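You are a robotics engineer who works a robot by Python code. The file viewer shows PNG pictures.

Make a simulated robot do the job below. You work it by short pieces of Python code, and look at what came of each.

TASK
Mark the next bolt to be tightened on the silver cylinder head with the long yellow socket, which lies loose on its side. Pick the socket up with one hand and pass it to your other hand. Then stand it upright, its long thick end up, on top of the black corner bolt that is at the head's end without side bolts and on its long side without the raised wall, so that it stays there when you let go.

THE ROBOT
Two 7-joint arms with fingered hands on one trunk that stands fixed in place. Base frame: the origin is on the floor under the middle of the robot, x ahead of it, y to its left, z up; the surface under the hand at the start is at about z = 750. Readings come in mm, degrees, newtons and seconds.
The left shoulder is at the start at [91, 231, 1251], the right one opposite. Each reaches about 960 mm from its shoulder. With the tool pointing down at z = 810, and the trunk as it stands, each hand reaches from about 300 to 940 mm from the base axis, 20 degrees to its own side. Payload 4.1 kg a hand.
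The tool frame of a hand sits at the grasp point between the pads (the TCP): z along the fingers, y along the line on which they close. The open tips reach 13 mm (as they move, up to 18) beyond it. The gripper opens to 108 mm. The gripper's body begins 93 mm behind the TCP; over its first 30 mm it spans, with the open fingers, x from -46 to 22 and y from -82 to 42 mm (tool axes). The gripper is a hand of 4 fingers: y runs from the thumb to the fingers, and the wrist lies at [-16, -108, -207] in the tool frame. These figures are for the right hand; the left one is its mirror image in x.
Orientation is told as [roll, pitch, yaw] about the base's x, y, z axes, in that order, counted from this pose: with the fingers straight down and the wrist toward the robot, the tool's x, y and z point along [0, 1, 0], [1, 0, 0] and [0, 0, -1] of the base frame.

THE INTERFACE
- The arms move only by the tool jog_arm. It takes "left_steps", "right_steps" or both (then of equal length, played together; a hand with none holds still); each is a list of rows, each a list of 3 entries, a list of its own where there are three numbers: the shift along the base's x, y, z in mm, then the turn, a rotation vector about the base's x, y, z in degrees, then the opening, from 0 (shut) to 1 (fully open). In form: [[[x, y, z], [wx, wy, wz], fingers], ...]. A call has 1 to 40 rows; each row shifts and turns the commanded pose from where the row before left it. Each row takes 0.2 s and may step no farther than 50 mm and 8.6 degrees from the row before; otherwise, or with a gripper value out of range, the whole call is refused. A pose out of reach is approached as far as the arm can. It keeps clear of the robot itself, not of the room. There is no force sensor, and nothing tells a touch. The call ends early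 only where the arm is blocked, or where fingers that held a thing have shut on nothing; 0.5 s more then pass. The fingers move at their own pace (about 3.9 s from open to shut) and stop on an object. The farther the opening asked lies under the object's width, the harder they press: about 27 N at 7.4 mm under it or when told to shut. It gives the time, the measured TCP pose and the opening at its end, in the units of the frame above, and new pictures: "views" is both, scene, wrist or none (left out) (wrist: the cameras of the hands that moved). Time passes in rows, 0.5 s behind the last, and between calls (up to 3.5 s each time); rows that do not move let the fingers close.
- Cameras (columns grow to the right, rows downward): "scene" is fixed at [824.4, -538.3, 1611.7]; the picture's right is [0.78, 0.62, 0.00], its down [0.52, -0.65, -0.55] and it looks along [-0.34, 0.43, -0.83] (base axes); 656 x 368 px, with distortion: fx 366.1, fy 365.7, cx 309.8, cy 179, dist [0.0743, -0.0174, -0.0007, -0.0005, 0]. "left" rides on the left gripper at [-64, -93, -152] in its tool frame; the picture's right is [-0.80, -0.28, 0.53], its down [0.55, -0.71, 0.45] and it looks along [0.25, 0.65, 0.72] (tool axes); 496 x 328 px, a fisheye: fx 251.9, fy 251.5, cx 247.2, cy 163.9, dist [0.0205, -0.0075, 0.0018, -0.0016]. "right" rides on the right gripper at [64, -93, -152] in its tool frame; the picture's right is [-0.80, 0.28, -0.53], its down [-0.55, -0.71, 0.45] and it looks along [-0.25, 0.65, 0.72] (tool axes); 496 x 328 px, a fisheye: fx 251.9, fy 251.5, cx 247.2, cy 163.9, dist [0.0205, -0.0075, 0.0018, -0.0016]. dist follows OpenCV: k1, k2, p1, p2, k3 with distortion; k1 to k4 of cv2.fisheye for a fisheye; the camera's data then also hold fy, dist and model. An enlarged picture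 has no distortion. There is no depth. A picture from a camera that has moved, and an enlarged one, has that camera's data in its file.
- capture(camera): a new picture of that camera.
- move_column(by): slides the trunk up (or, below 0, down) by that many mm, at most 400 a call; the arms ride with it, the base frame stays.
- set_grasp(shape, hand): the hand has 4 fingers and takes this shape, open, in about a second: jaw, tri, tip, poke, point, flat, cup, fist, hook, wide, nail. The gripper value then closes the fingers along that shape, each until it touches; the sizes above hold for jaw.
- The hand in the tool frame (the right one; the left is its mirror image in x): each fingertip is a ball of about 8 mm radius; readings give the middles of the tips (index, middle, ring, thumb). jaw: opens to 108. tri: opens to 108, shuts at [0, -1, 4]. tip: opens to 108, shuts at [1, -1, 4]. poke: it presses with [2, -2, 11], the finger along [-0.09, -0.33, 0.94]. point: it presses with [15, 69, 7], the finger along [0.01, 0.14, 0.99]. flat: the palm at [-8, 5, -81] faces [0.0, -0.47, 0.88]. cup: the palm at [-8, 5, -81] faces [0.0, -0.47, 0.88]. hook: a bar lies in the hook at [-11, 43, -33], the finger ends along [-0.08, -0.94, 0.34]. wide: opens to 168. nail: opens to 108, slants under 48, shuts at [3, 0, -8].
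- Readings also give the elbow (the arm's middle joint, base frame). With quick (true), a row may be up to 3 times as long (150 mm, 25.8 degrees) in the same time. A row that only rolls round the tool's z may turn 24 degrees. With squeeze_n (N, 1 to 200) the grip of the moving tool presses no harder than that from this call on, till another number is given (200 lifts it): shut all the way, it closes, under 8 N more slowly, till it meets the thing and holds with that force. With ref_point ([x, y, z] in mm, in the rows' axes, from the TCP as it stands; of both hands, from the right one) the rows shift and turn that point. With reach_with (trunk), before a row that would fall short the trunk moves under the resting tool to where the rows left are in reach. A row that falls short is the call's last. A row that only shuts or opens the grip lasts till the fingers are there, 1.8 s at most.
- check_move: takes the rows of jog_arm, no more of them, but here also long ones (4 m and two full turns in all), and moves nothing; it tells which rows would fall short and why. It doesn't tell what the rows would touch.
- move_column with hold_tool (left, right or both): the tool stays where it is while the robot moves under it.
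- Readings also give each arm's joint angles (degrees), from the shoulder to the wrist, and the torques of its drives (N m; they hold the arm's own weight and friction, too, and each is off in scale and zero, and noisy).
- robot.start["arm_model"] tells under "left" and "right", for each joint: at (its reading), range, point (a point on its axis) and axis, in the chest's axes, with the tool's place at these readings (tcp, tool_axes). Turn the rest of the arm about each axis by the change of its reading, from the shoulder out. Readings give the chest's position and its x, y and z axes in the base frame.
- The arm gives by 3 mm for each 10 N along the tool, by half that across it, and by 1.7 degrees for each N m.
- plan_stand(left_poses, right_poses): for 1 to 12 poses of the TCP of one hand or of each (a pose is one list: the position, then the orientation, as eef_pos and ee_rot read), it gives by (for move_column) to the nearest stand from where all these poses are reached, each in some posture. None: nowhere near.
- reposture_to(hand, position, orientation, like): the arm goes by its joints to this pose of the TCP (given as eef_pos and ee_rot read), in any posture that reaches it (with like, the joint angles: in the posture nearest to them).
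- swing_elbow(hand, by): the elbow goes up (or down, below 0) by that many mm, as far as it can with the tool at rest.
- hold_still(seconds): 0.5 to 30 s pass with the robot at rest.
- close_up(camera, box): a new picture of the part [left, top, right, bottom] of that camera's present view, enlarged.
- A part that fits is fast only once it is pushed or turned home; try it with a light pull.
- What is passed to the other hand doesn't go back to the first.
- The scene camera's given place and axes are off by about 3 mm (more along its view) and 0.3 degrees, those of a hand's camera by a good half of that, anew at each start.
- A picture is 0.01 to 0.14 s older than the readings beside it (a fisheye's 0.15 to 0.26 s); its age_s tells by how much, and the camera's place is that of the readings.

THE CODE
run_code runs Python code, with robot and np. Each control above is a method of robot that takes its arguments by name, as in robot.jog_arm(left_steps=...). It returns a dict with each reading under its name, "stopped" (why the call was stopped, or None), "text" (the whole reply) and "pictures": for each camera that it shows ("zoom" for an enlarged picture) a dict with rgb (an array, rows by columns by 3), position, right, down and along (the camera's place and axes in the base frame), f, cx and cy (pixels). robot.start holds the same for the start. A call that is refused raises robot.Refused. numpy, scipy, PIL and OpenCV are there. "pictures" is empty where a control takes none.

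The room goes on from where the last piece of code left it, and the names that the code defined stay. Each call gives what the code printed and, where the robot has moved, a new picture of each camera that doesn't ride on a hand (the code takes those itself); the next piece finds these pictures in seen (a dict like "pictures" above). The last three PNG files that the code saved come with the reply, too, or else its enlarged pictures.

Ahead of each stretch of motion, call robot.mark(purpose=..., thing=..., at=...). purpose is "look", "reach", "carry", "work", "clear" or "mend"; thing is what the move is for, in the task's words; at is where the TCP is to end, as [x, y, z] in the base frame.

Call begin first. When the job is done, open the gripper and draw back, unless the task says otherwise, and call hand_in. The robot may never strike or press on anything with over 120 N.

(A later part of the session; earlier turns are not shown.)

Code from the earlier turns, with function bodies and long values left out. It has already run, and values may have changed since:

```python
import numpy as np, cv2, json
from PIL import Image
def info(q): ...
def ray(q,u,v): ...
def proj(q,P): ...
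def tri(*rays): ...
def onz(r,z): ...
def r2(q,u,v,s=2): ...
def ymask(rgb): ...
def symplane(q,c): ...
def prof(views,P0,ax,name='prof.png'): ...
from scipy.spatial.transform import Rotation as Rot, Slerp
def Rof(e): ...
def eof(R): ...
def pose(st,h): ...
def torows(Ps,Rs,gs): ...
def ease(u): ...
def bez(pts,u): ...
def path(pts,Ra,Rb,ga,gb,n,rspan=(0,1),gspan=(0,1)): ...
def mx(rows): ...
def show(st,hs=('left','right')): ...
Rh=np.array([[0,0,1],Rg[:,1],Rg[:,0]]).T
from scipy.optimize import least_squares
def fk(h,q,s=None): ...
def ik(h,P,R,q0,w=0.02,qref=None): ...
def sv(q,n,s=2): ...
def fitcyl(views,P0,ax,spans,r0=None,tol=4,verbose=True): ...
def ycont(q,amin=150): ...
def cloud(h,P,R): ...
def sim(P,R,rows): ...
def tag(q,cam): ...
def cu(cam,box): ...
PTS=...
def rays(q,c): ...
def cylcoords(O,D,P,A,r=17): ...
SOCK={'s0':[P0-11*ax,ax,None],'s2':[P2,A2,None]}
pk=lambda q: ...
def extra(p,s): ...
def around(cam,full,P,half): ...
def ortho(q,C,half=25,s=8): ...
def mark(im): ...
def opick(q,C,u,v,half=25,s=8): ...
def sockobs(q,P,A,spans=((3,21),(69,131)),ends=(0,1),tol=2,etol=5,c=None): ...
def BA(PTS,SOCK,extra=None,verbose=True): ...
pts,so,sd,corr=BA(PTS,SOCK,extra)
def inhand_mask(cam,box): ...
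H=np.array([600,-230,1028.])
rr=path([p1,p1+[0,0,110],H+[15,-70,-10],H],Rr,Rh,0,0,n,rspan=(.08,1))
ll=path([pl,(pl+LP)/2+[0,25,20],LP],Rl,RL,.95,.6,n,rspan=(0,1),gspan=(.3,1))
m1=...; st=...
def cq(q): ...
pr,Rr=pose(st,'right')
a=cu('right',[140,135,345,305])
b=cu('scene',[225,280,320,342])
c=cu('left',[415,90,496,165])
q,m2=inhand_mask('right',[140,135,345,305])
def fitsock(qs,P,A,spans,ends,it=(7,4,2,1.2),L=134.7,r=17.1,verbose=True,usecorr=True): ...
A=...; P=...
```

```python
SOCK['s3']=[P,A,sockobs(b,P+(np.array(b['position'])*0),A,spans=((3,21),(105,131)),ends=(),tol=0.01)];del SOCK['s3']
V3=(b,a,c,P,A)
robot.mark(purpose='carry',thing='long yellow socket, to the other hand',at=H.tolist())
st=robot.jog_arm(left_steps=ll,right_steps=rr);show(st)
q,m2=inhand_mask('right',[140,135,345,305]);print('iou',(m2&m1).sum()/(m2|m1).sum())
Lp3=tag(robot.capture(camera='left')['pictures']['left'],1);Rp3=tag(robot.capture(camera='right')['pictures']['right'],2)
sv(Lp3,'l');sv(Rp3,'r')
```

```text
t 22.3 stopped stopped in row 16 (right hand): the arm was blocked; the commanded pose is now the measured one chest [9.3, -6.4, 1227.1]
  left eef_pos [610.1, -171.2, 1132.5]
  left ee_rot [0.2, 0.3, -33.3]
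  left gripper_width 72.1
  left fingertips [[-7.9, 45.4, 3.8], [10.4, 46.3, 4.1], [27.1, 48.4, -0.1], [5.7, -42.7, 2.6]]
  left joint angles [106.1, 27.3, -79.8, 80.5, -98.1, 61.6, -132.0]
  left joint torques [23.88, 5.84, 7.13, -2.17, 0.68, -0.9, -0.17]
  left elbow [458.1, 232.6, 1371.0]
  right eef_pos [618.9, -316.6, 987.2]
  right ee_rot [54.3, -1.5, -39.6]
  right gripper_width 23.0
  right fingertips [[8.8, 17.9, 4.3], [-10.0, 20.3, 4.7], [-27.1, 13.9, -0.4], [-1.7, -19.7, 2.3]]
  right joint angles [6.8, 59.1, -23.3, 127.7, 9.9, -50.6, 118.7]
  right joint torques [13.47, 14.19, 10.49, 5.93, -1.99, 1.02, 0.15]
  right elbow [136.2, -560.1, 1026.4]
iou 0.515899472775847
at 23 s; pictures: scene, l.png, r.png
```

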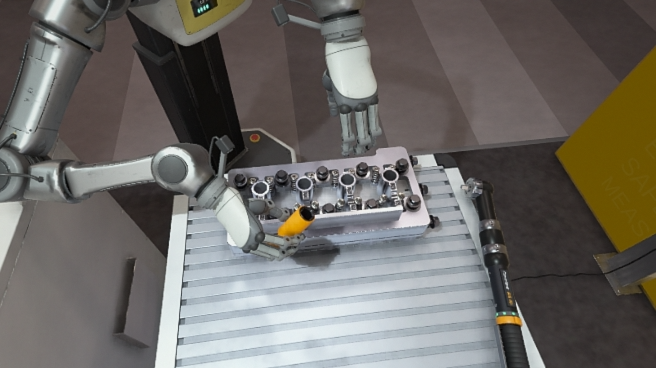

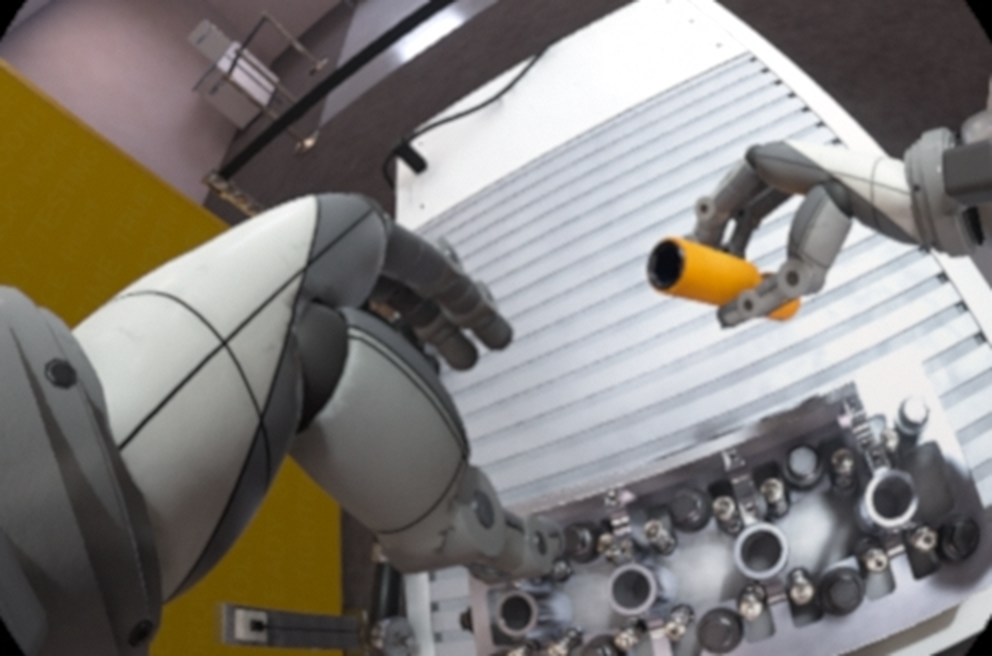

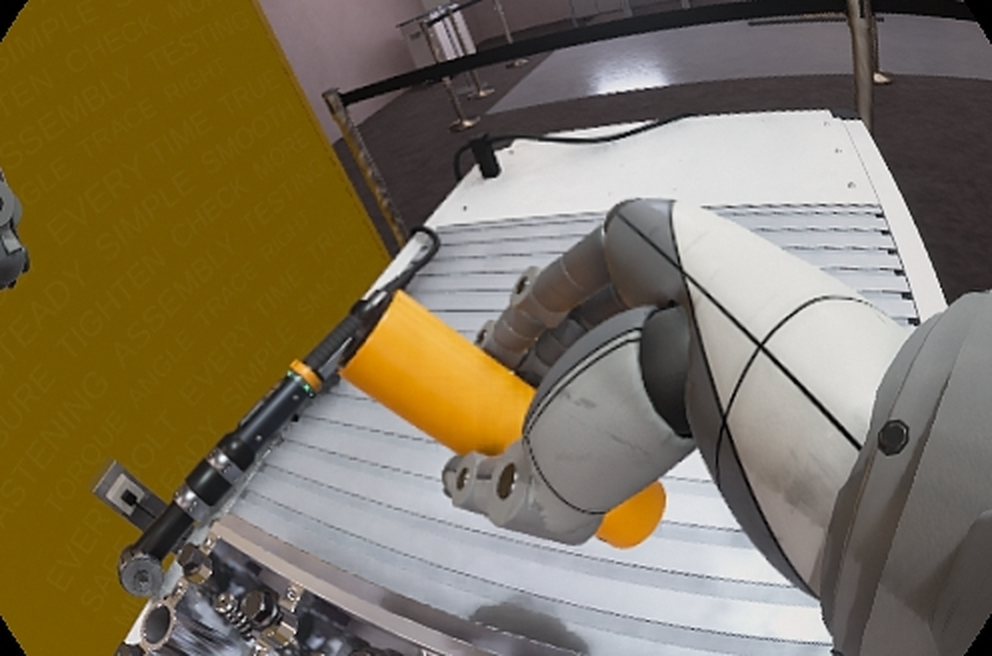

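```python
print(st['text'])
e1=cu('scene',[0,100,200,260]);sv(e1,'s')
e2=cu('scene',[0,180,200,368]);sv(e2,'s2')
Image.fromarray(robot.start['pictures']['scene']['rgb'][90:368,0:220]).resize((880,1112),Image.LANCZOS).save('s0.png')
```

```text
clock: 22.3
left_eef_pos: [610.1, -171.2, 1132.5]
left_ee_rot: [0.2, 0.3, -33.3]
left_gripper_width: 72.1
left_shape: jaw
left_fingertips: [[-7.9, 45.4, 3.8], [10.4, 46.3, 4.1], [27.1, 48.4, -0.1], [5.7, -42.7, 2.6]]
left_joint angles: [106.1, 27.3, -79.8, 80.5, -98.1, 61.6, -132.0]
left_joint torques: [23.88, 5.84, 7.13, -2.17, 0.68, -0.9, -0.17]
left_elbow: [458.1, 232.6, 1371.0]
right_eef_pos: [618.9, -316.6, 987.2]
right_ee_rot: [54.3, -1.5, -39.6]
right_gripper_width: 23.0
right_shape: jaw
right_fingertips: [[8.8, 17.9, 4.3], [-10.0, 20.3, 4.7], [-27.1, 13.9, -0.4], [-1.7, -19.7, 2.3]]
right_joint angles: [6.8, 59.1, -23.3, 127.7, 9.9, -50.6, 118.7]
right_joint torques: [13.47, 14.19, 10.49, 5.93, -1.99, 1.02, 0.15]
right_elbow: [136.2, -560.1, 1026.4]
left joints allow a turn about the tool's z of: [20.0, -90.0]
right joints allow a turn about the tool's z of: [90.0, -360.0]
trunk travel left (down, up): [-734.0, 206.0]
chest position: [9.3, -6.4, 1227.1]
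chest axes: [[1.0, -0.0002, -0.0079], [0.0003, 1.0, 0.0052], [0.0079, -0.0052, 1.0]]
stopped in row 16 (right hand): the arm was blocked; the commanded pose is now the measured one
at 23 s; pictures: s.png, s2.png, s0.png
```

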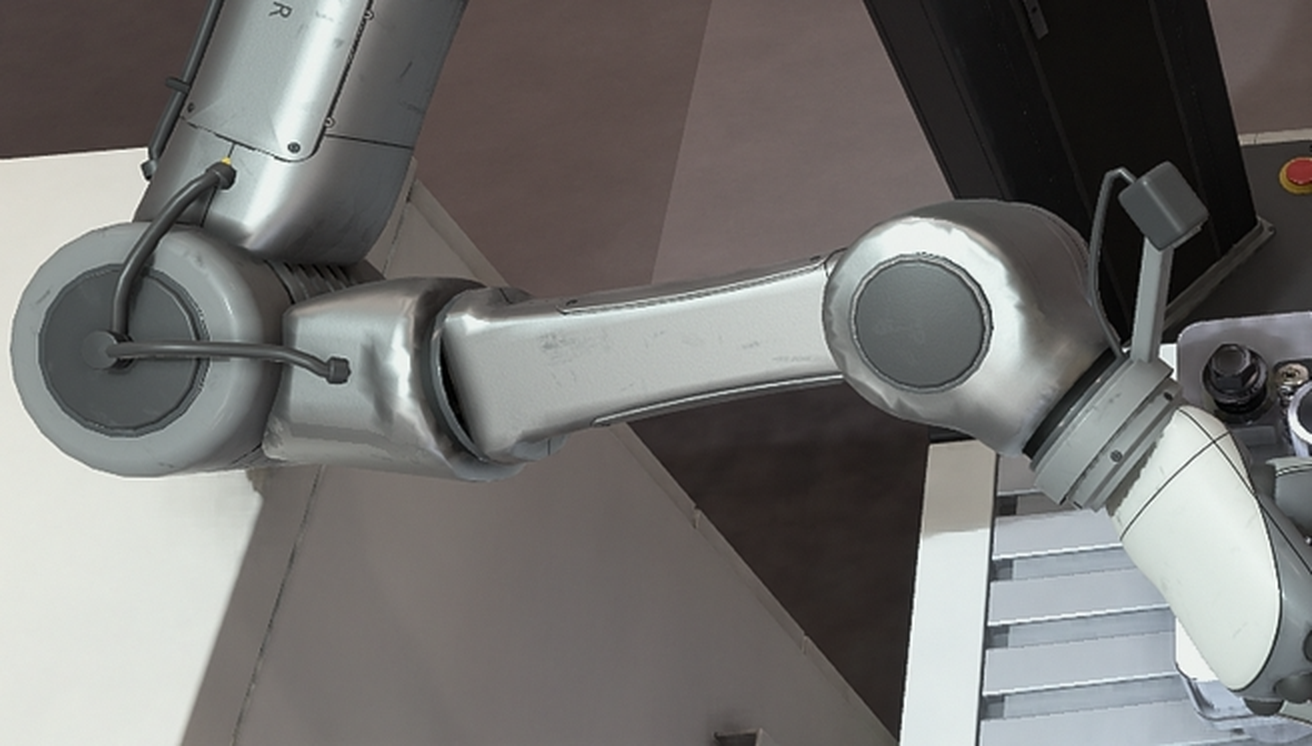

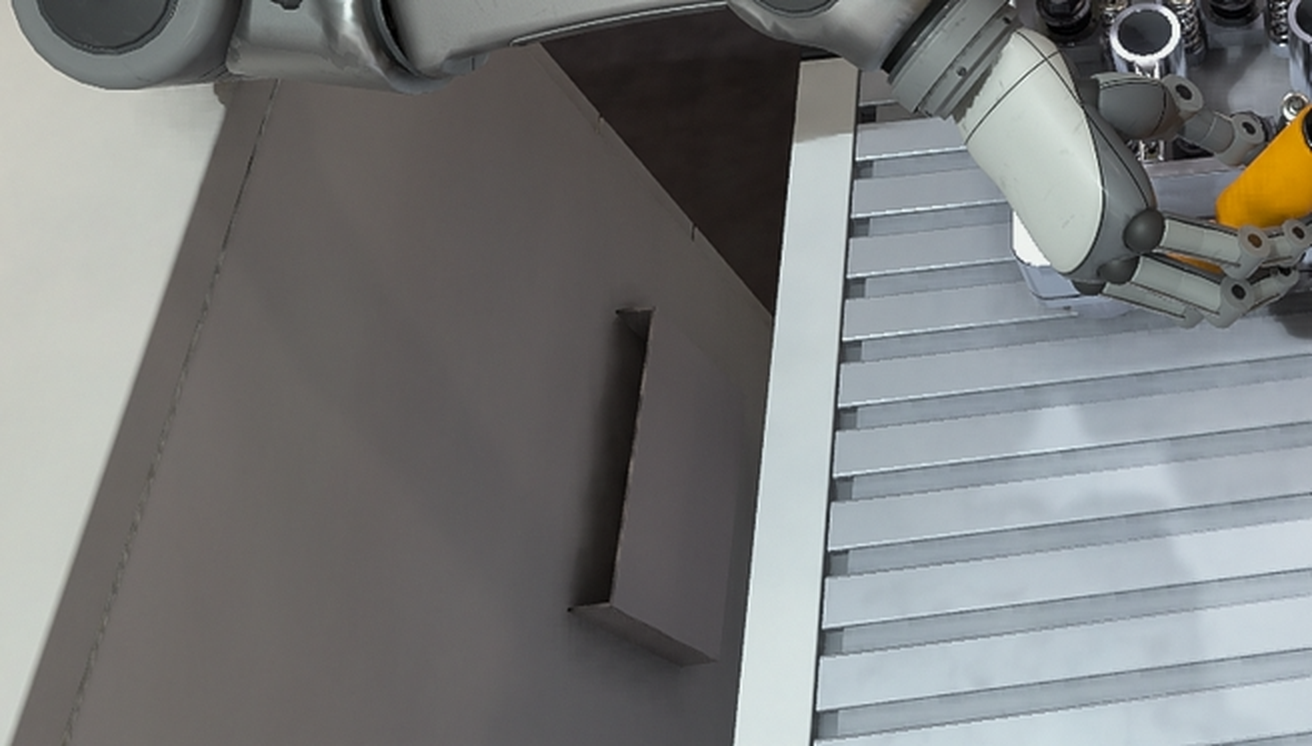

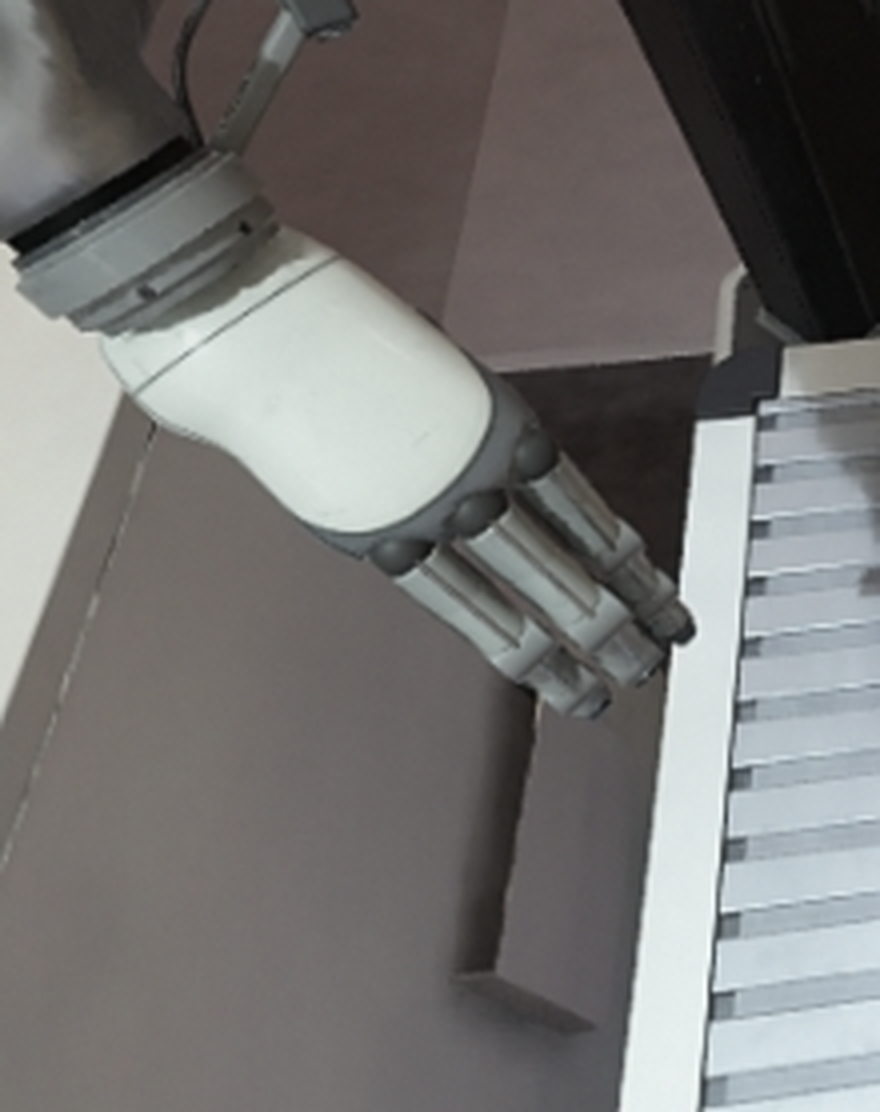

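```python
for z in (900,950,980):
    print(z,[np.round(onz(r2(*o),z)).tolist() for o in [(e1,0,160),(e1,150,148),(e1,395,130),(e1,262,500),(e2,17,740)]])
def roll(h,q,P,R,rows,pr_=True):
    p0,r0,_=fk(h,q);off=p0-P;dR=r0@R.T;out=[]
    for P,R in sim(P,R,rows):
        q,e=ik(h,P+off,dR@R,q,w=.05);el=fk(h,q)[2]
        out.append((q,el))
        if pr_: print(np.round(P),np.round(eof(R)),np.round(q),np.round(el[3]),round(e,1))
    return out
qa=np.array([29.6,58.5,-50.4,102.1,22.4,-74.1,88.1])
o=roll('right',qa,np.array([646.4,-422.1,800.6]),Rof([.2,.1,-35.2]),rr)
print(fk('right',st['right_joint angles']))
```

```text
900 [[-213.0, -584.0, 900.0], [-158.0, -530.0, 900.0], [-66.0, -440.0, 900.0], [96.0, -607.0, 900.0], [320.0, -826.0, 900.0]]
950 [[-140.0, -581.0, 950.0], [-89.0, -530.0, 950.0], [-3.0, -447.0, 950.0], [147.0, -602.0, 950.0], [356.0, -806.0, 950.0]]
980 [[-97.0, -579.0, 980.0], [-48.0, -531.0, 980.0], [34.0, -451.0, 980.0], [178.0, -599.0, 980.0], [377.0, -794.0, 980.0]]
[ 646. -422.  809.] [  0.   0. -35.] [ 30.  59. -50. 103.  23. -75.  88.] [ 249. -540. 1060.] 0.0
[ 646. -421.  819.] [  1.   0. -35.] [ 30.  60. -49. 104.  24. -75.  88.] [ 248. -543. 1065.] 0.0
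[ 646. -419.  831.] [  3.  -0. -35.] [ 29.  61. -48. 106.  24. -74.  89.] [ 241. -548. 1069.] 0.0
[ 645. -416.  845.] [  7.  -0. -36.] [ 28.  62. -46. 108.  25. -73.  91.] [ 233. -554. 1073.] 0.0
[ 644. -411.  859.] [ 10.  -0. -36.] [ 26.  64. -43. 111.  25. -71.  93.] [ 224. -560. 1077.] 0.0
[ 642. -405.  874.] [ 15.  -1. -36.] [ 24.  65. -41. 113.  26. -69.  95.] [ 214. -566. 1079.] 0.0
[ 640. -397.  890.] [ 19.  -1. -37.] [ 22.  66. -38. 116.  25. -66.  97.] [ 203. -571. 1080.] 0.0
[ 638. -388.  906.] [ 24.  -1. -37.] [ 20.  66. -35. 118.  25. -64. 100.] [ 192. -574. 1079.] 0.0
[ 635. -377.  922.] [ 29.  -1. -37.] [ 17.  66. -32. 120.  23. -62. 103.] [ 181. -576. 1075.] 0.0
[ 632. -365.  937.] [ 35.  -1. -38.] [ 15.  65. -29. 122.  22. -59. 106.] [ 170. -576. 1068.] 0.0
[ 629. -352.  952.] [ 40.  -1. -38.] [ 12.  64. -27. 124.  19. -57. 109.] [ 159. -573. 1056.] 0.0
[ 626. -339.  965.] [ 46.  -1. -39.] [ 10.  61. -24. 126.  17. -55. 111.] [ 149. -567. 1041.] 0.0
[ 622. -324.  978.] [ 51.  -1. -39.] [  7.  58. -22. 127.  14. -53. 114.] [ 140. -557. 1022.] 0.0
[ 619. -310.  989.] [ 57.  -1. -40.] [  6.  55. -20. 128.  10. -51. 116.] [ 132. -544. 1001.] 0.0
[ 615. -297.  999.] [ 62.  -1. -40.] [  4.  51. -19. 129.   7. -49. 117.] [ 124. -528.  979.] 0.0
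[ 612. -284. 1007.] [ 67.  -1. -41.] [  3.  46. -18. 129.   3. -46. 118.] [ 117. -509.  957.] 0.0
[ 610. -272. 1013.] [ 72.  -1. -41.] [  1.  42. -17. 129.   0. -44. 119.] [ 110. -488.  936.] 0.0
[ 607. -260. 1018.] [ 77.  -1. -41.] [  0.  37. -17. 129.  -3. -41. 120.] [ 103. -465.  918.] 0.0
[ 605. -251. 1022.] [ 81.  -1. -42.] [ -1.  33. -16. 129.  -6. -38. 120.] [  97. -442.  901.] 0.0
[ 603. -242. 1025.] [ 84.  -0. -42.] [ -1.  29. -16. 128.  -8. -35. 121.] [  91. -419.  888.] 0.0
[ 601. -235. 1027.] [ 87.  -0. -42.] [ -2.  26. -15. 127. -10. -32. 121.] [  86. -399.  878.] 0.0
[ 600. -230. 1028.] [ 90.   0. -42.] [ -3.  23. -15. 126. -11. -30. 121.] [  82. -382.  870.] 0.0
(array([ 612.46, -312.21,  992.1 ]), array([[ 0.35,  0.77,  0.53],
       [ 0.47, -0.64,  0.61],
       [ 0.81,  0.03, -0.58]]), array([[  70.46, -165.62, 1226.89],
       [  72.98, -239.19, 1227.  ],
       [  83.  , -337.58, 1168.6 ],
       [ 136.17, -559.73, 1024.95],
       [ 229.79, -501.57, 1020.95],
       [ 413.18, -377.61, 1096.21],
       [ 462.01, -371.74, 1071.66]]))
at 23 s; pictures: none, as the robot has not moved
```

```python
def dcab(p):
    d=np.array([(p[0]+p[1]+440)/2**.5,(458-(p[0]-p[1]))/2**.5,p[2]-960]);return np.linalg.norm(np.clip(d,0,None))
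def roll(h,q,P,R,rows,dz=0,every=2):
    p0,r0,_=fk(h,q);off=p0-P;dR=r0@R.T;mn=1e9
    for i,(P,R) in enumerate(sim(P,R,rows)):
        q,e=ik(h,P+off,dR@R,q,w=.05);z=dz(i) if callable(dz) else dz
        el=fk(h,q)[2]+[0,0,z];mn=min(mn,dcab(el[3]))
        if every and (len(rows)-1-i)%every==0: print(np.round(P),np.round(eof(R)),np.round(q),np.round(el[3]),round(e,1),round(dcab(el[3])))
    return q,mn
pr,Rr=pose(st,'right');pl,Rl=pose(st,'left')
qr=np.array(st['right_joint angles']);ql=np.array(st['left_joint angles'])
UP=190
print('now',dcab(np.array(st['right_elbow'])))
qr1,_=roll('right',qr,pr,Rr,[[[0,0,-UP/10],[0,0,0],0]]*10,dz=lambda i:UP*(i+1)/10)
H=np.array([610,-250,1040.])
print('to H');qr2,_=roll('right',qr1,pr,Rr,path([pr,H],Rr,Rh,0,0,10),dz=UP)
T=np.array([600,-470,1080.]);RT=Rof([65,0,-42.3])
print('back');qr3,_=roll('right',qr2,H,Rh,path([H,H-90*Rh[:,2],T],Rh,RT,0,0,10,rspan=(.3,1)),dz=UP)
print('left');ql1,_=roll('left',ql,pl,Rl,[[[0,0,-UP/10],[0,0,0],0]]*10,dz=UP,every=10)
RL=Rof([0,0,-35]);LG=H+[-8,-6,40]
ql2,_=roll('left',ql1,pl,Rl,path([pl,LG],Rl,RL,0,0,6),dz=UP,every=6)
B=pts['target'].copy()
ql3,_=roll('left',ql2,LG,RL,path([LG,B+[0,0,160],B+[0,0,115]],RL,RL,0,0,10),dz=UP,every=5)
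```

```text
now 67.36887263417736
[ 619. -317.  949.] [ 54.  -1. -40.] [  5.  55. -25. 124.   6. -47. 118.] [ 125. -546. 1040.] 0.0 81
[ 619. -317.  911.] [ 54.  -1. -40.] [  3.  52. -25. 120.   2. -43. 117.] [ 114. -531. 1057.] 0.0 98
[ 619. -317.  873.] [ 54.  -1. -40.] [  1.  48. -26. 115.  -2. -38. 116.] [ 105. -514. 1075.] 0.0 117
[ 619. -317.  835.] [ 54.  -1. -40.] [ -0.  44. -26. 109.  -5. -34. 115.] [  97. -496. 1094.] 0.0 137
[ 619. -317.  797.] [ 54.  -1. -40.] [ -1.  40. -26. 103.  -8. -29. 114.] [  91. -476. 1115.] 0.0 160
to H
[ 618. -306.  995.] [ 60.  -1. -40.] [ -3.  36. -23. 103. -10. -24. 115.] [  79. -456. 1100.] 0.0 147
[ 616. -292. 1007.] [ 68.  -1. -41.] [ -5.  30. -19. 102. -12. -17. 115.] [  65. -422. 1079.] 0.0 133
[ 613. -275. 1020.] [ 77.  -1. -41.] [ -7.  23. -15. 101. -13. -10. 115.] [  54. -381. 1060.] 0.0 129
[ 611. -260. 1032.] [ 85.  -0. -42.] [ -7.  17. -12.  99. -13.  -3. 114.] [  49. -343. 1048.] 0.0 143
[ 610. -250. 1040.] [ 90.   0. -42.] [ -8.  13. -11.  98. -13.   2. 113.] [  48. -318. 1042.] 0.0 159
back
[ 594. -272. 1041.] [ 90.   0. -42.] [-10.  16. -10. 100. -11.   3. 115.] [  32. -336. 1047.] 0.0 144
[ 580. -312. 1046.] [ 88.   0. -42.] [-12.  22.  -9. 102. -10.   2. 117.] [  18. -377. 1062.] 0.0 125
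[ 578. -367. 1056.] [ 80.   0. -42.] [-13.  34. -10. 104.  -7.  -3. 121.] [  15. -447. 1098.] 0.0 138
[ 587. -425. 1069.] [ 71.   0. -42.] [-12.  47. -11. 104.  -2.  -8. 125.] [  29. -517. 1154.] 0.0 194
[ 600. -470. 1080.] [ 65.   0. -42.] [ -9.  58. -14. 102.   2.  -9. 127.] [  48. -559. 1205.] 0.0 245
left
[ 610. -171.  942.] [  0.   0. -33.] [  93.   21.  -89.   81. -116.   51. -121.] [ 476.  217. 1459.] 0.0 954
[ 602. -256. 1080.] [  0.   0. -35.] [  91.    6.  -89.   66. -118.   49. -123.] [ 462.  132. 1411.] 0.0 864
[ 441. -253. 1034.] [  0.   0. -35.] [  89.    2.  -93.   90. -136.   64.  -93.] [ 454.  111. 1392.] 0.0 835
[ 387. -252.  988.] [  0.   0. -35.] [  85.   -3.  -96.   93. -142.   68.  -85.] [ 439.   89. 1356.] 0.0 795
at 23 s; pictures: none, as the robot has not moved
```

```python
robot.mark(purpose='mend',thing='right elbow, clear of the white cabinet',at=pr.tolist())
st=robot.move_column(by=180,hold_tool='both');show(st)
e1=cu('scene',[0,40,200,220]);sv(e1,'s')
sv(cu('right',[140,135,345,305]),'r')
```

```text
t 26.0 stopped None chest [9.9, -8.0, 1405.4]
  left eef_pos [609.6, -172.3, 1132.0]
  left ee_rot [0.2, 0.3, -33.6]
  left gripper_width 77.7
  left fingertips [[-7.4, 47.6, 4.1], [9.6, 46.7, 4.2], [27.2, 47.5, -0.2], [4.9, -47.5, 3.0]]
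  left joint angles [94.6, 20.9, -88.7, 81.6, -114.5, 51.8, -120.9]
  left joint torques [24.39, 6.41, 7.14, -0.36, 0.6, -0.7, -0.18]
  left elbow [475.6, 217.5, 1453.0]
  right eef_pos [619.7, -317.7, 986.7]
  right ee_rot [54.3, -1.5, -39.6]
  right gripper_width 23.4
  right fingertips [[8.8, 17.9, 4.3], [-8.8, 19.0, 4.1], [-27.1, 13.9, -0.4], [-1.7, -19.7, 2.3]]
  right joint angles [-1.0, 41.1, -25.6, 105.6, -6.6, -30.3, 113.8]
  right joint torques [11.9, 11.4, 8.11, 8.55, -1.65, 0.94, 0.2]
  right elbow [87.5, -481.5, 1108.2]
at 26 s; pictures: scene, s.png, r.png
```

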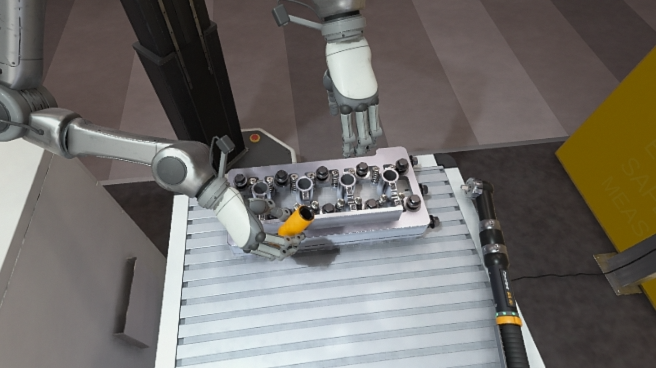

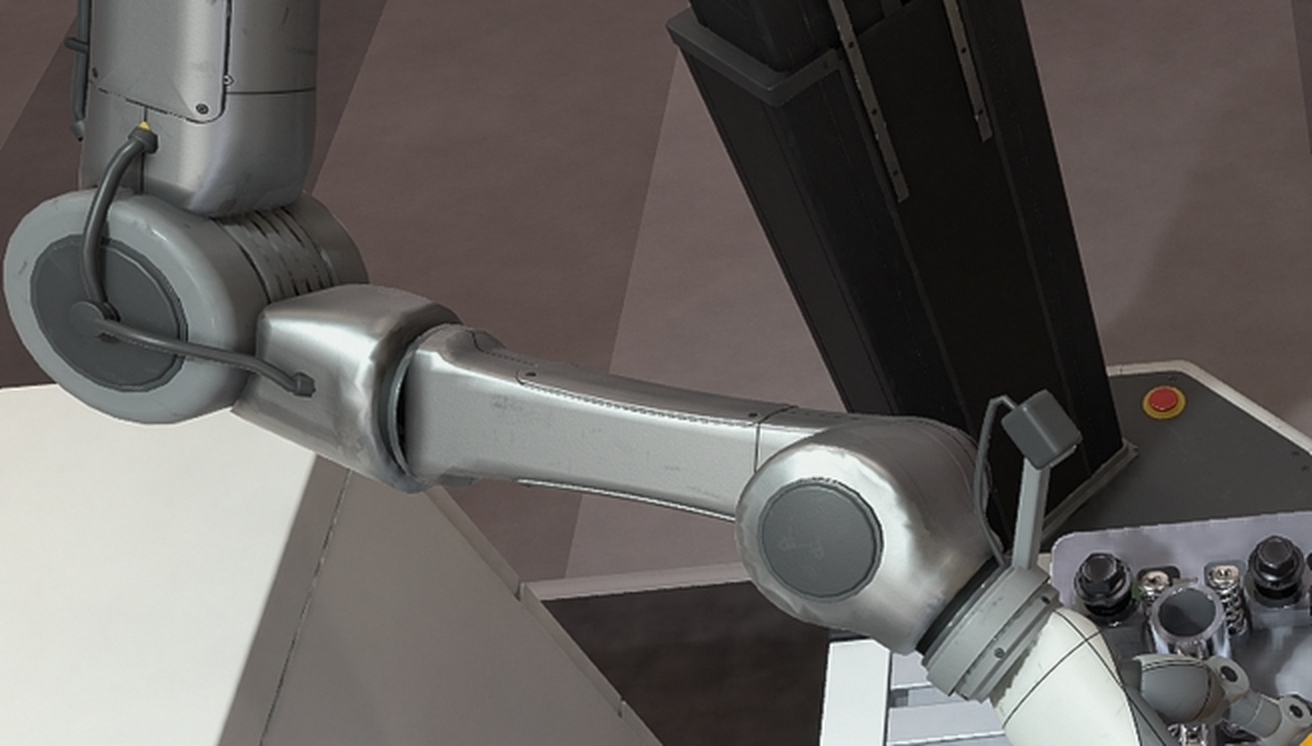

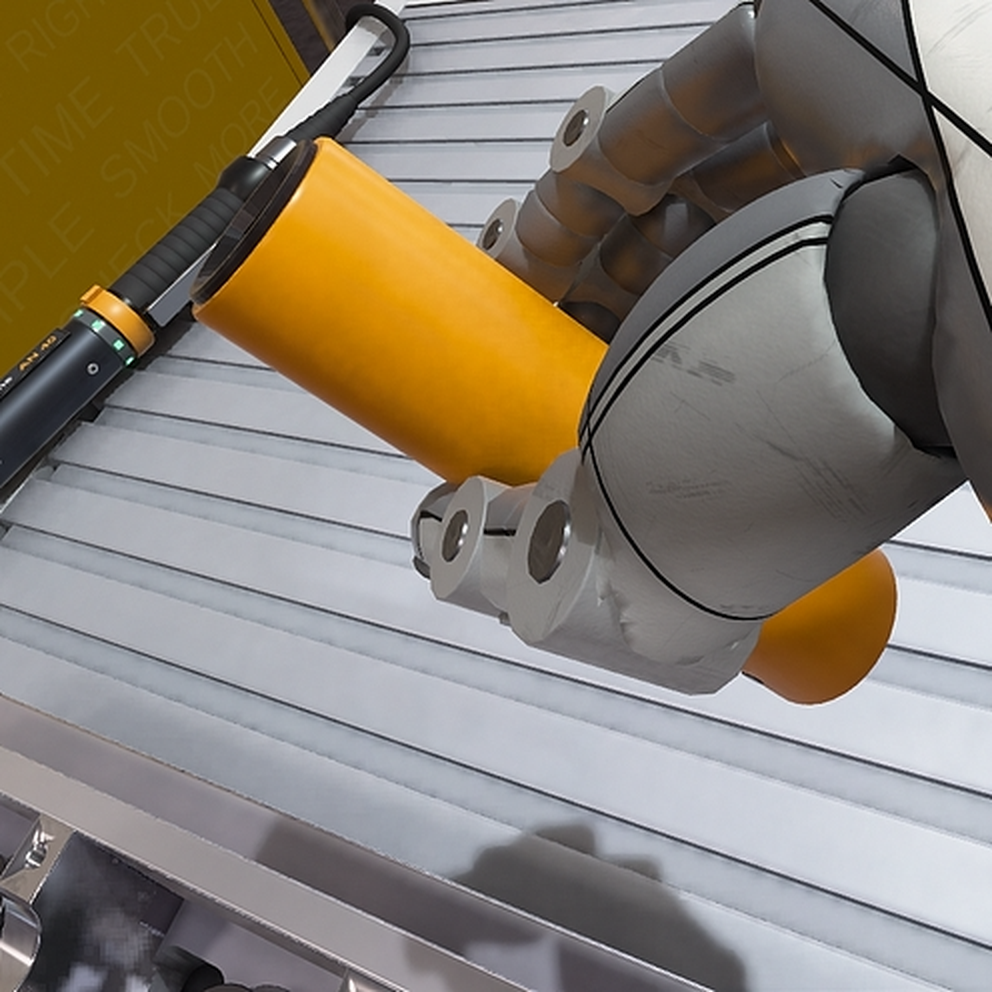

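```python
def ycont(q,amin=150):
    hsv=cv2.cvtColor(q['rgb'],cv2.COLOR_RGB2HSV)
    m=((hsv[...,0]>8)&((hsv[...,0]<22)|((hsv[...,0]<30)&(hsv[...,2]>170)))&(hsv[...,1]>110)&(hsv[...,2]>60)).astype(np.uint8)
    cs,_=cv2.findContours(m,cv2.RETR_EXTERNAL,cv2.CHAIN_APPROX_NONE)
    return np.vstack([c[:,0] for c in cs if cv2.contourArea(c)>amin]).astype(float)
def full(cam): return tag(robot.capture(camera=cam)['pictures'][cam],['scene','left','right'].index(cam))
def shot(cam,Ps,m=25):
    f=full(cam);h,w=f['rgb'].shape[:2]
    Q=np.vstack([np.array(Ps)+d for d in np.vstack([np.eye(3),-np.eye(3)])*m]);uv=proj(f,Q)
    lo=np.clip(uv.min(0),0,[w,h]);hi=np.clip(uv.max(0),0,[w,h])
    return cu(cam,[lo[0],lo[1],hi[0],hi[1]])
pr,Rr=pose(st,'right');pl,Rl=pose(st,'left')
P=pr+Rr@[-77,-.6,-7];A=Rr@[.999,0,-.045]
V=[shot(c,[P,P+135*A]) for c in ('scene','right','left')]
P,A=fitsock(V,P,A,[((95,131),),((1,11),(92,131)),((3,18),(80,131),)],[(1,),(1,),(1,)],it=(5,3,2,1.2))
V4=(V,P,A)
Pi,Ai=Rr.T@(P-pr),Rr.T@A;print(Pi,np.round(Ai,3).tolist())
def align(a,b):
    v=np.cross(a,b);return Rot.from_rotvec(v/np.linalg.norm(v)*np.arctan2(np.linalg.norm(v),np.dot(a,b))).as_matrix()
assert Ai[0]>.99
Rh2=align(Rh@Ai,[0,0,1])@Rh
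H=np.array([610,-245,1030.]);RL=Rof([0,0,-35])
LP=H+Rh2@(Pi+138*Ai)+2*RL[:,1];LP[2]=1130
n=11
rr=path([pr,(pr+H)/2+[0,-5,8],H],Rr,Rh2,0,0,n);ll=path([pl,LP],Rl,RL,.6,.6,n)
roll('right',np.array(st['right_joint angles']),pr,Rr,rr,every=3)
assert 'every row is in reach' in robot.check_move(left_steps=ll,right_steps=rr)['text']
robot.mark(purpose='carry',thing='long yellow socket, to the other hand',at=H.tolist())
st=robot.jog_arm(left_steps=ll,right_steps=rr);show(st)
pr,Rr=pose(st,'right');pl,Rl=pose(st,'left')
P=pr+Rr@Pi;A=Rr@Ai
V=[shot(c,[P,P+135*A,pl],35) for c in ('scene','right','left')]
for q,nm in zip(V,'srl'): sv(q,nm)
```

```text
0 side 0.11 0.43 95 131
   0 side 0.6 0.41 97 131
   0 top 1.43 0.44 120 126
   2 side 0.12 0.27 2 12
   2 top -0.46 0.12 133 133
   2 side 0.32 0.1 92 131
   2 side -0.21 0.38 94 131
   1 side 0.17 0.49 5 19
   1 top -0.19 0.95 117 125
   1 side -0.98 0.28 81 113
   1 side 1.09 0.61 80 131
[-76.99  -1.49  -9.11] [0.999, 0.014, -0.035]
[ 618. -309.  994.] [ 59.  -2. -40.] [ -3.  38. -23. 105.  -8. -27. 115.] [  83. -467. 1095.] 0.0 140
[ 615. -288. 1010.] [ 69.  -1. -41.] [ -5.  30. -18. 104. -12. -18. 115.] [  64. -421. 1066.] 0.0 121
[ 612. -263. 1023.] [ 80.  -1. -42.] [ -7.  20. -14. 102. -14.  -8. 114.] [  51. -362. 1041.] 0.0 126
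[ 610. -245. 1030.] [ 88.  -1. -42.] [ -8.  13. -11. 100. -14.  -1. 113.] [  48. -320. 1030.] 0.0 152
t 29.5 stopped None chest [9.6, -7.6, 1405.5]
  left eef_pos [601.2, -253.8, 1129.6]
  left ee_rot [0.0, 0.0, -35.0]
  left gripper_width 64.3
  left fingertips [[-8.1, 40.7, 4.0], [10.0, 40.9, 4.1], [27.8, 40.7, 0.4], [4.3, -40.3, 3.2]]
  left joint angles [96.0, 9.7, -87.2, 69.4, -112.4, 51.9, -124.0]
  left joint torques [23.73, 5.75, 6.87, -0.88, 0.72, -0.71, -0.24]
  left elbow [464.9, 143.0, 1442.0]
  right eef_pos [609.0, -244.7, 1029.4]
  right ee_rot [87.9, -0.7, -42.2]
  right gripper_width 23.4
  right fingertips [[8.8, 17.9, 4.3], [-8.9, 18.2, 3.2], [-26.9, 13.8, -1.2], [-1.7, -19.7, 2.3]]
  right joint angles [-7.8, 13.0, -11.6, 99.9, -12.7, -0.8, 111.7]
  right joint torques [10.68, 3.04, 2.81, 10.31, -1.17, 1.67, 0.1]
  right elbow [44.6, -321.1, 1030.2]
at 29 s; pictures: scene, s.png, r.png, l.png
```

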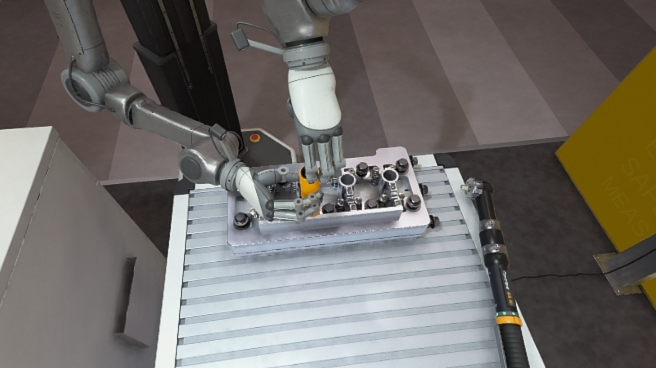

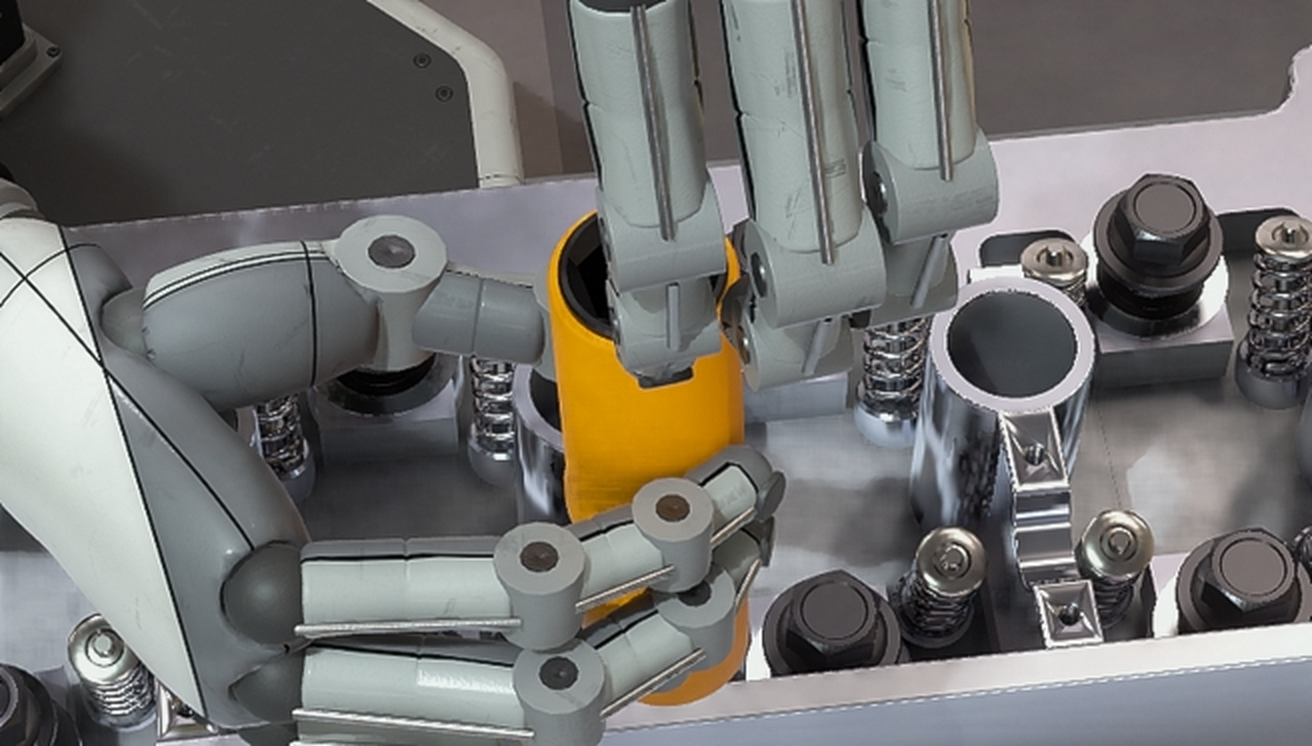

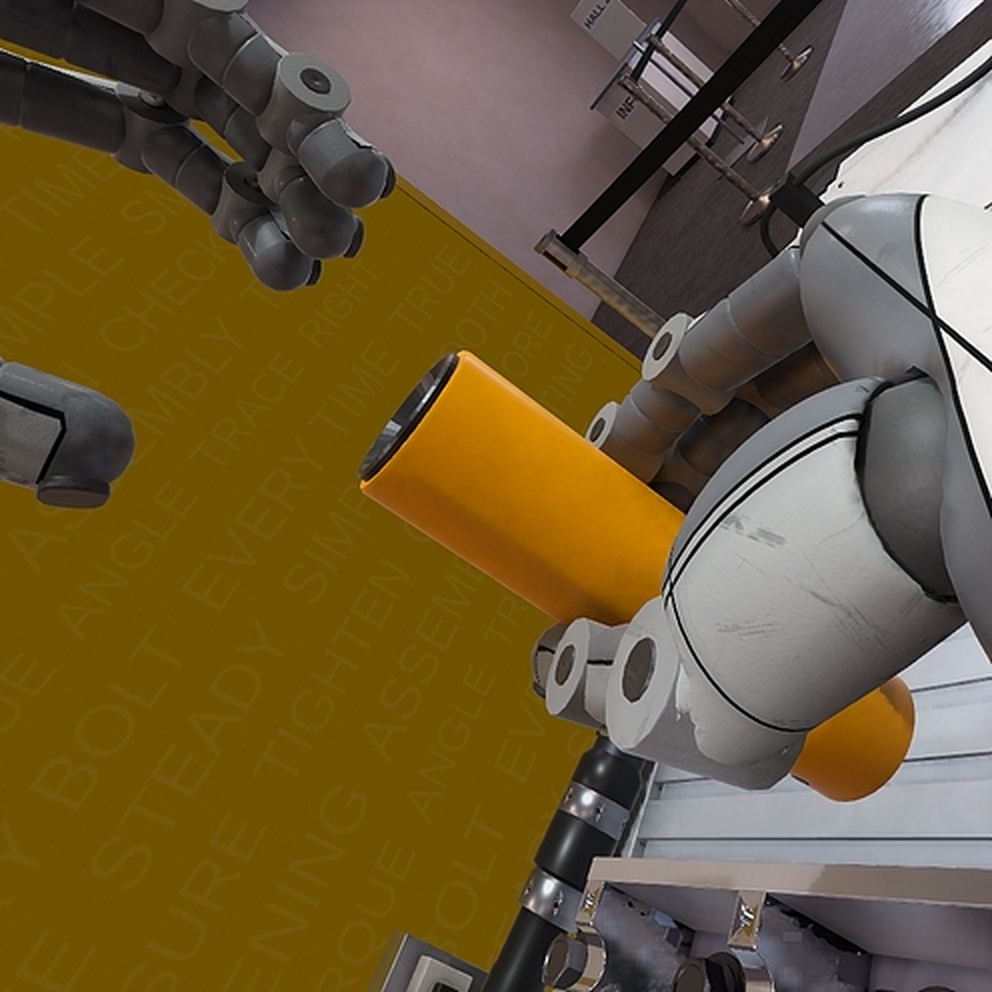

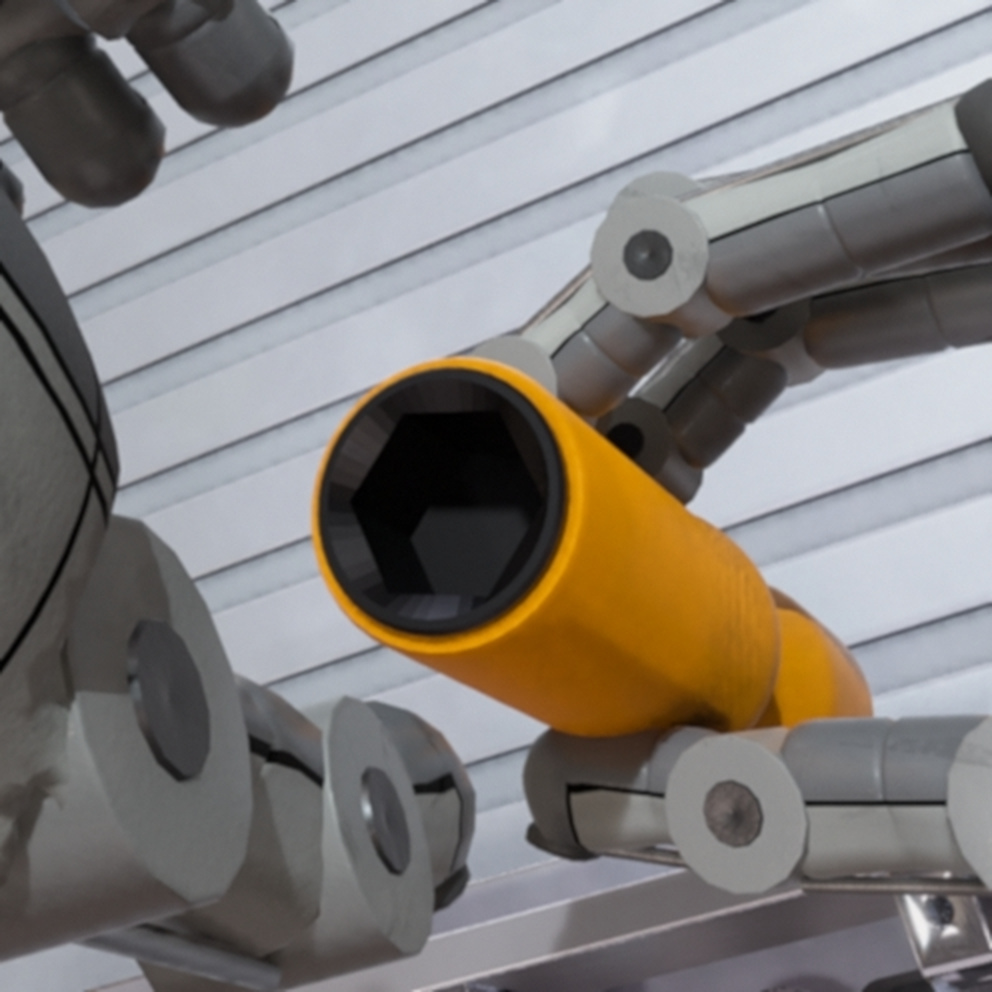

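```python
S5,R5,L5=V;st5=st
PTS.update({'iPIP5':[(S5,539,555),(R5,661,347),(L5,647,254)],'iDIP5':[(S5,672,508),(R5,598,427)],'tMCP5':[(S5,391,251),(R5,638,670)],'tIP5':[(R5,564,665),(L5,733,814)]})
sp=[((80,125),),((2,11),(92,131)),((6,16),(85,125),)];en=[(),(1,),()]
P,A=fitsock(V,P,A,sp,en,it=(4,3,2,1.2));print(P,np.round(A,3).tolist())
def obs4BA(V,P,A,sp,en,tol=1.2):
    out=[]
    for q,s,e in zip(V,sp,en):
        qc=cq(q);Mc=np.array([qc['right'],qc['down'],qc['along']]);M=np.array([q['right'],q['down'],q['along']])
        for i,s_ in enumerate(s):
            for _,D,k in sockobs(qc,P,A,spans=(s_,),ends=e if i==0 else (),tol=tol,etol=3):
                D=D@np.linalg.inv(Mc)@M;out.append((q,D/np.linalg.norm(D,axis=1)[:,None],k))
    return out
SOCK['s5']=[P,A,obs4BA(V,P,A,sp,en)]
SOCK['s3']=[V3[3],V3[4],obs4BA(V3[:3],V3[3],V3[4],[((3,21),(105,131)),((3,11),(92,131)),((3,18),(105,131),)],[(0,1),(1,),(1,)])]
pts,so,sd,corr=BA(PTS,SOCK,extra);print(sd[1]['s5'],sd[0]['target'])
P,A=so['s5'];print('in left tool',Rl.T@(P+115*A-pl),'in right',Rr.T@(P-pr))
```

```text
0 side 0.06 0.66 80 99
   0 side 0.35 0.67 79 100
   2 top 0.06 0.5 130 131
   2 side 0.34 0.43 91 128
   2 side 0.82 0.31 92 128
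   1 side 0.09 0.11 85 124
   1 side 0.26 0.45 99 124
[ 619.51 -248.22  962.47] [-0.187, -0.049, 0.981]
target [ 385.96 -253.05  872.15] [0.06, 0.23]
corner2 [ 462.14 -329.18  872.71] [0.08, 0.15]
bolt2 [ 458.07 -180.99  872.12] [0.12, 0.84, 0.39]
tube1 [ 458.44 -253.87  894.82] [0.1, 0.38]
spring1 [ 416.03 -240.02  875.01] [0.16, 1.18]
spring2 [ 444.68 -211.13  875.1 ] [0.18, 1.87]
tube2 [ 530.61 -181.27  894.93] [0.14, 0.23, 1.57]
tube3 [ 602.12 -108.84  894.88] [0.1, 0.49, 0.26]
tube4 [674.05 -36.55 894.95] [0.16, 0.69, 0.24]
bolt3 [ 529.44 -108.42  871.65] [0.09, 0.06]
bolt4 [601.62 -36.31 872.69] [0.06, 0.03]
fbolt3 [ 605.7  -184.15  871.95] [0.13, 0.2, 1.47]
fbolt4 [ 677.44 -111.88  872.69] [0.21, 0.1]
pin [ 616.19 -458.99  783.17] [0.25, 0.27]
iPIP [ 664.64 -381.57  956.28] [0.28, 0.05, 0.16]
iDIP [ 664.12 -369.78  932.04] [0.02, 0.1, 0.18]
tMCP [ 600.76 -340.89  969.47] [0.02, 0.01]
tIP [ 615.32 -339.98  935.4 ] [0.67, 0.09, 0.82]
iPIP5 [ 609.52 -294.68 1052.46] [0.22, 0.83, 0.49]
iDIP5 [ 621.55 -270.37 1049.51] [0.06, 0.08]
tMCP5 [ 540.68 -256.15 1044.78] [0.16, 0.12]
tIP5 [ 571.8  -237.98 1040.39] [0.11, 0.09]
s0 [ 602.03 -461.34  767.81] [0.6717, 0.7409, 0.0022] [(0, 'side', 0.01, 0.11), (0, 'side', 0.02, 0.1), (0, 'bot', 0.05, 0.12), (0, 'top', -0.06, 0.16), (2, 'side', -0.25, 0.13), (2, 'side', -0.23, 0.17), (2, 'top', -0.17, 0.16), (2, 'side', 0.2, 0.1), (2, 'side', 0.16, 0.13), (2, 'top', 0.13, 0.1)]
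s2 [ 600.56 -485.41  768.25] [0.5753, 0.8179, -0.0014] [(0, 'side', -0.16, 0.17), (0, 'side', -0.19, 0.16), (0, 'bot', -0.09, 0.18), (0, 'top', -0.07, 0.19), (1, 'side', 0.27, 0.24), (1, 'side', 0.31, 0.24), (1, 'bot', -0.17, 0.21), (1, 'top', 0.28, 0.24)]
s5 [ 612.81 -248.42  958.47] [-0.1297, -0.04, 0.9907] [(0, 'side', 0.15, 0.39), (0, 'side', 0.43, 0.85), (2, 'top', 0.06, 0.45), (2, 'side', 0.24, 0.25), (2, 'side', 0.37, 0.42), (1, 'side', -0.03, 0.07), (1, 'side', -0.07, 0.24)]
s3 [ 600.82 -485.92  805.26] [0.5744, 0.8175, 0.0416] [(0, 'side', -0.11, 0.09), (0, 'side', -0.13, 0.09), (0, 'bot', 0.19, 0.11), (0, 'top', 0.08, 0.12), (0, 'side', -0.19, 0.24), (0, 'side', -0.12, 0.11), (2, 'side', -0.07, 0.15), (2, 'top', -0.22, 0.12), (2, 'side', -0.06, 0.13), (2, 'side', -0.11, 0.2), (1, 'side', 0.01, 0.24), (1, 'top', 0.02, 0.24), (1, 'side', -0.01, 0.22), (1, 'side', -0.11, 0.29)]
cams [[-0.07 -1.68 -2.19 -0.15  0.27 -0.15]
 [-0.19  0.42  2.   -0.11 -0.1  -0.  ]
 [ 0.59  0.71  1.1   0.05 -0.12  0.02]] r,L [ 17.23 135.31]
(array([2.04, 1.02, 1.2 ]), array([1.79, 0.69, 1.02])) [1.14 1.05 1.64]
in left tool [-1.26 -3.15 57.2 ] in right [-70.95   4.45   2.4 ]
at 29 s; pictures: prof.png
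```

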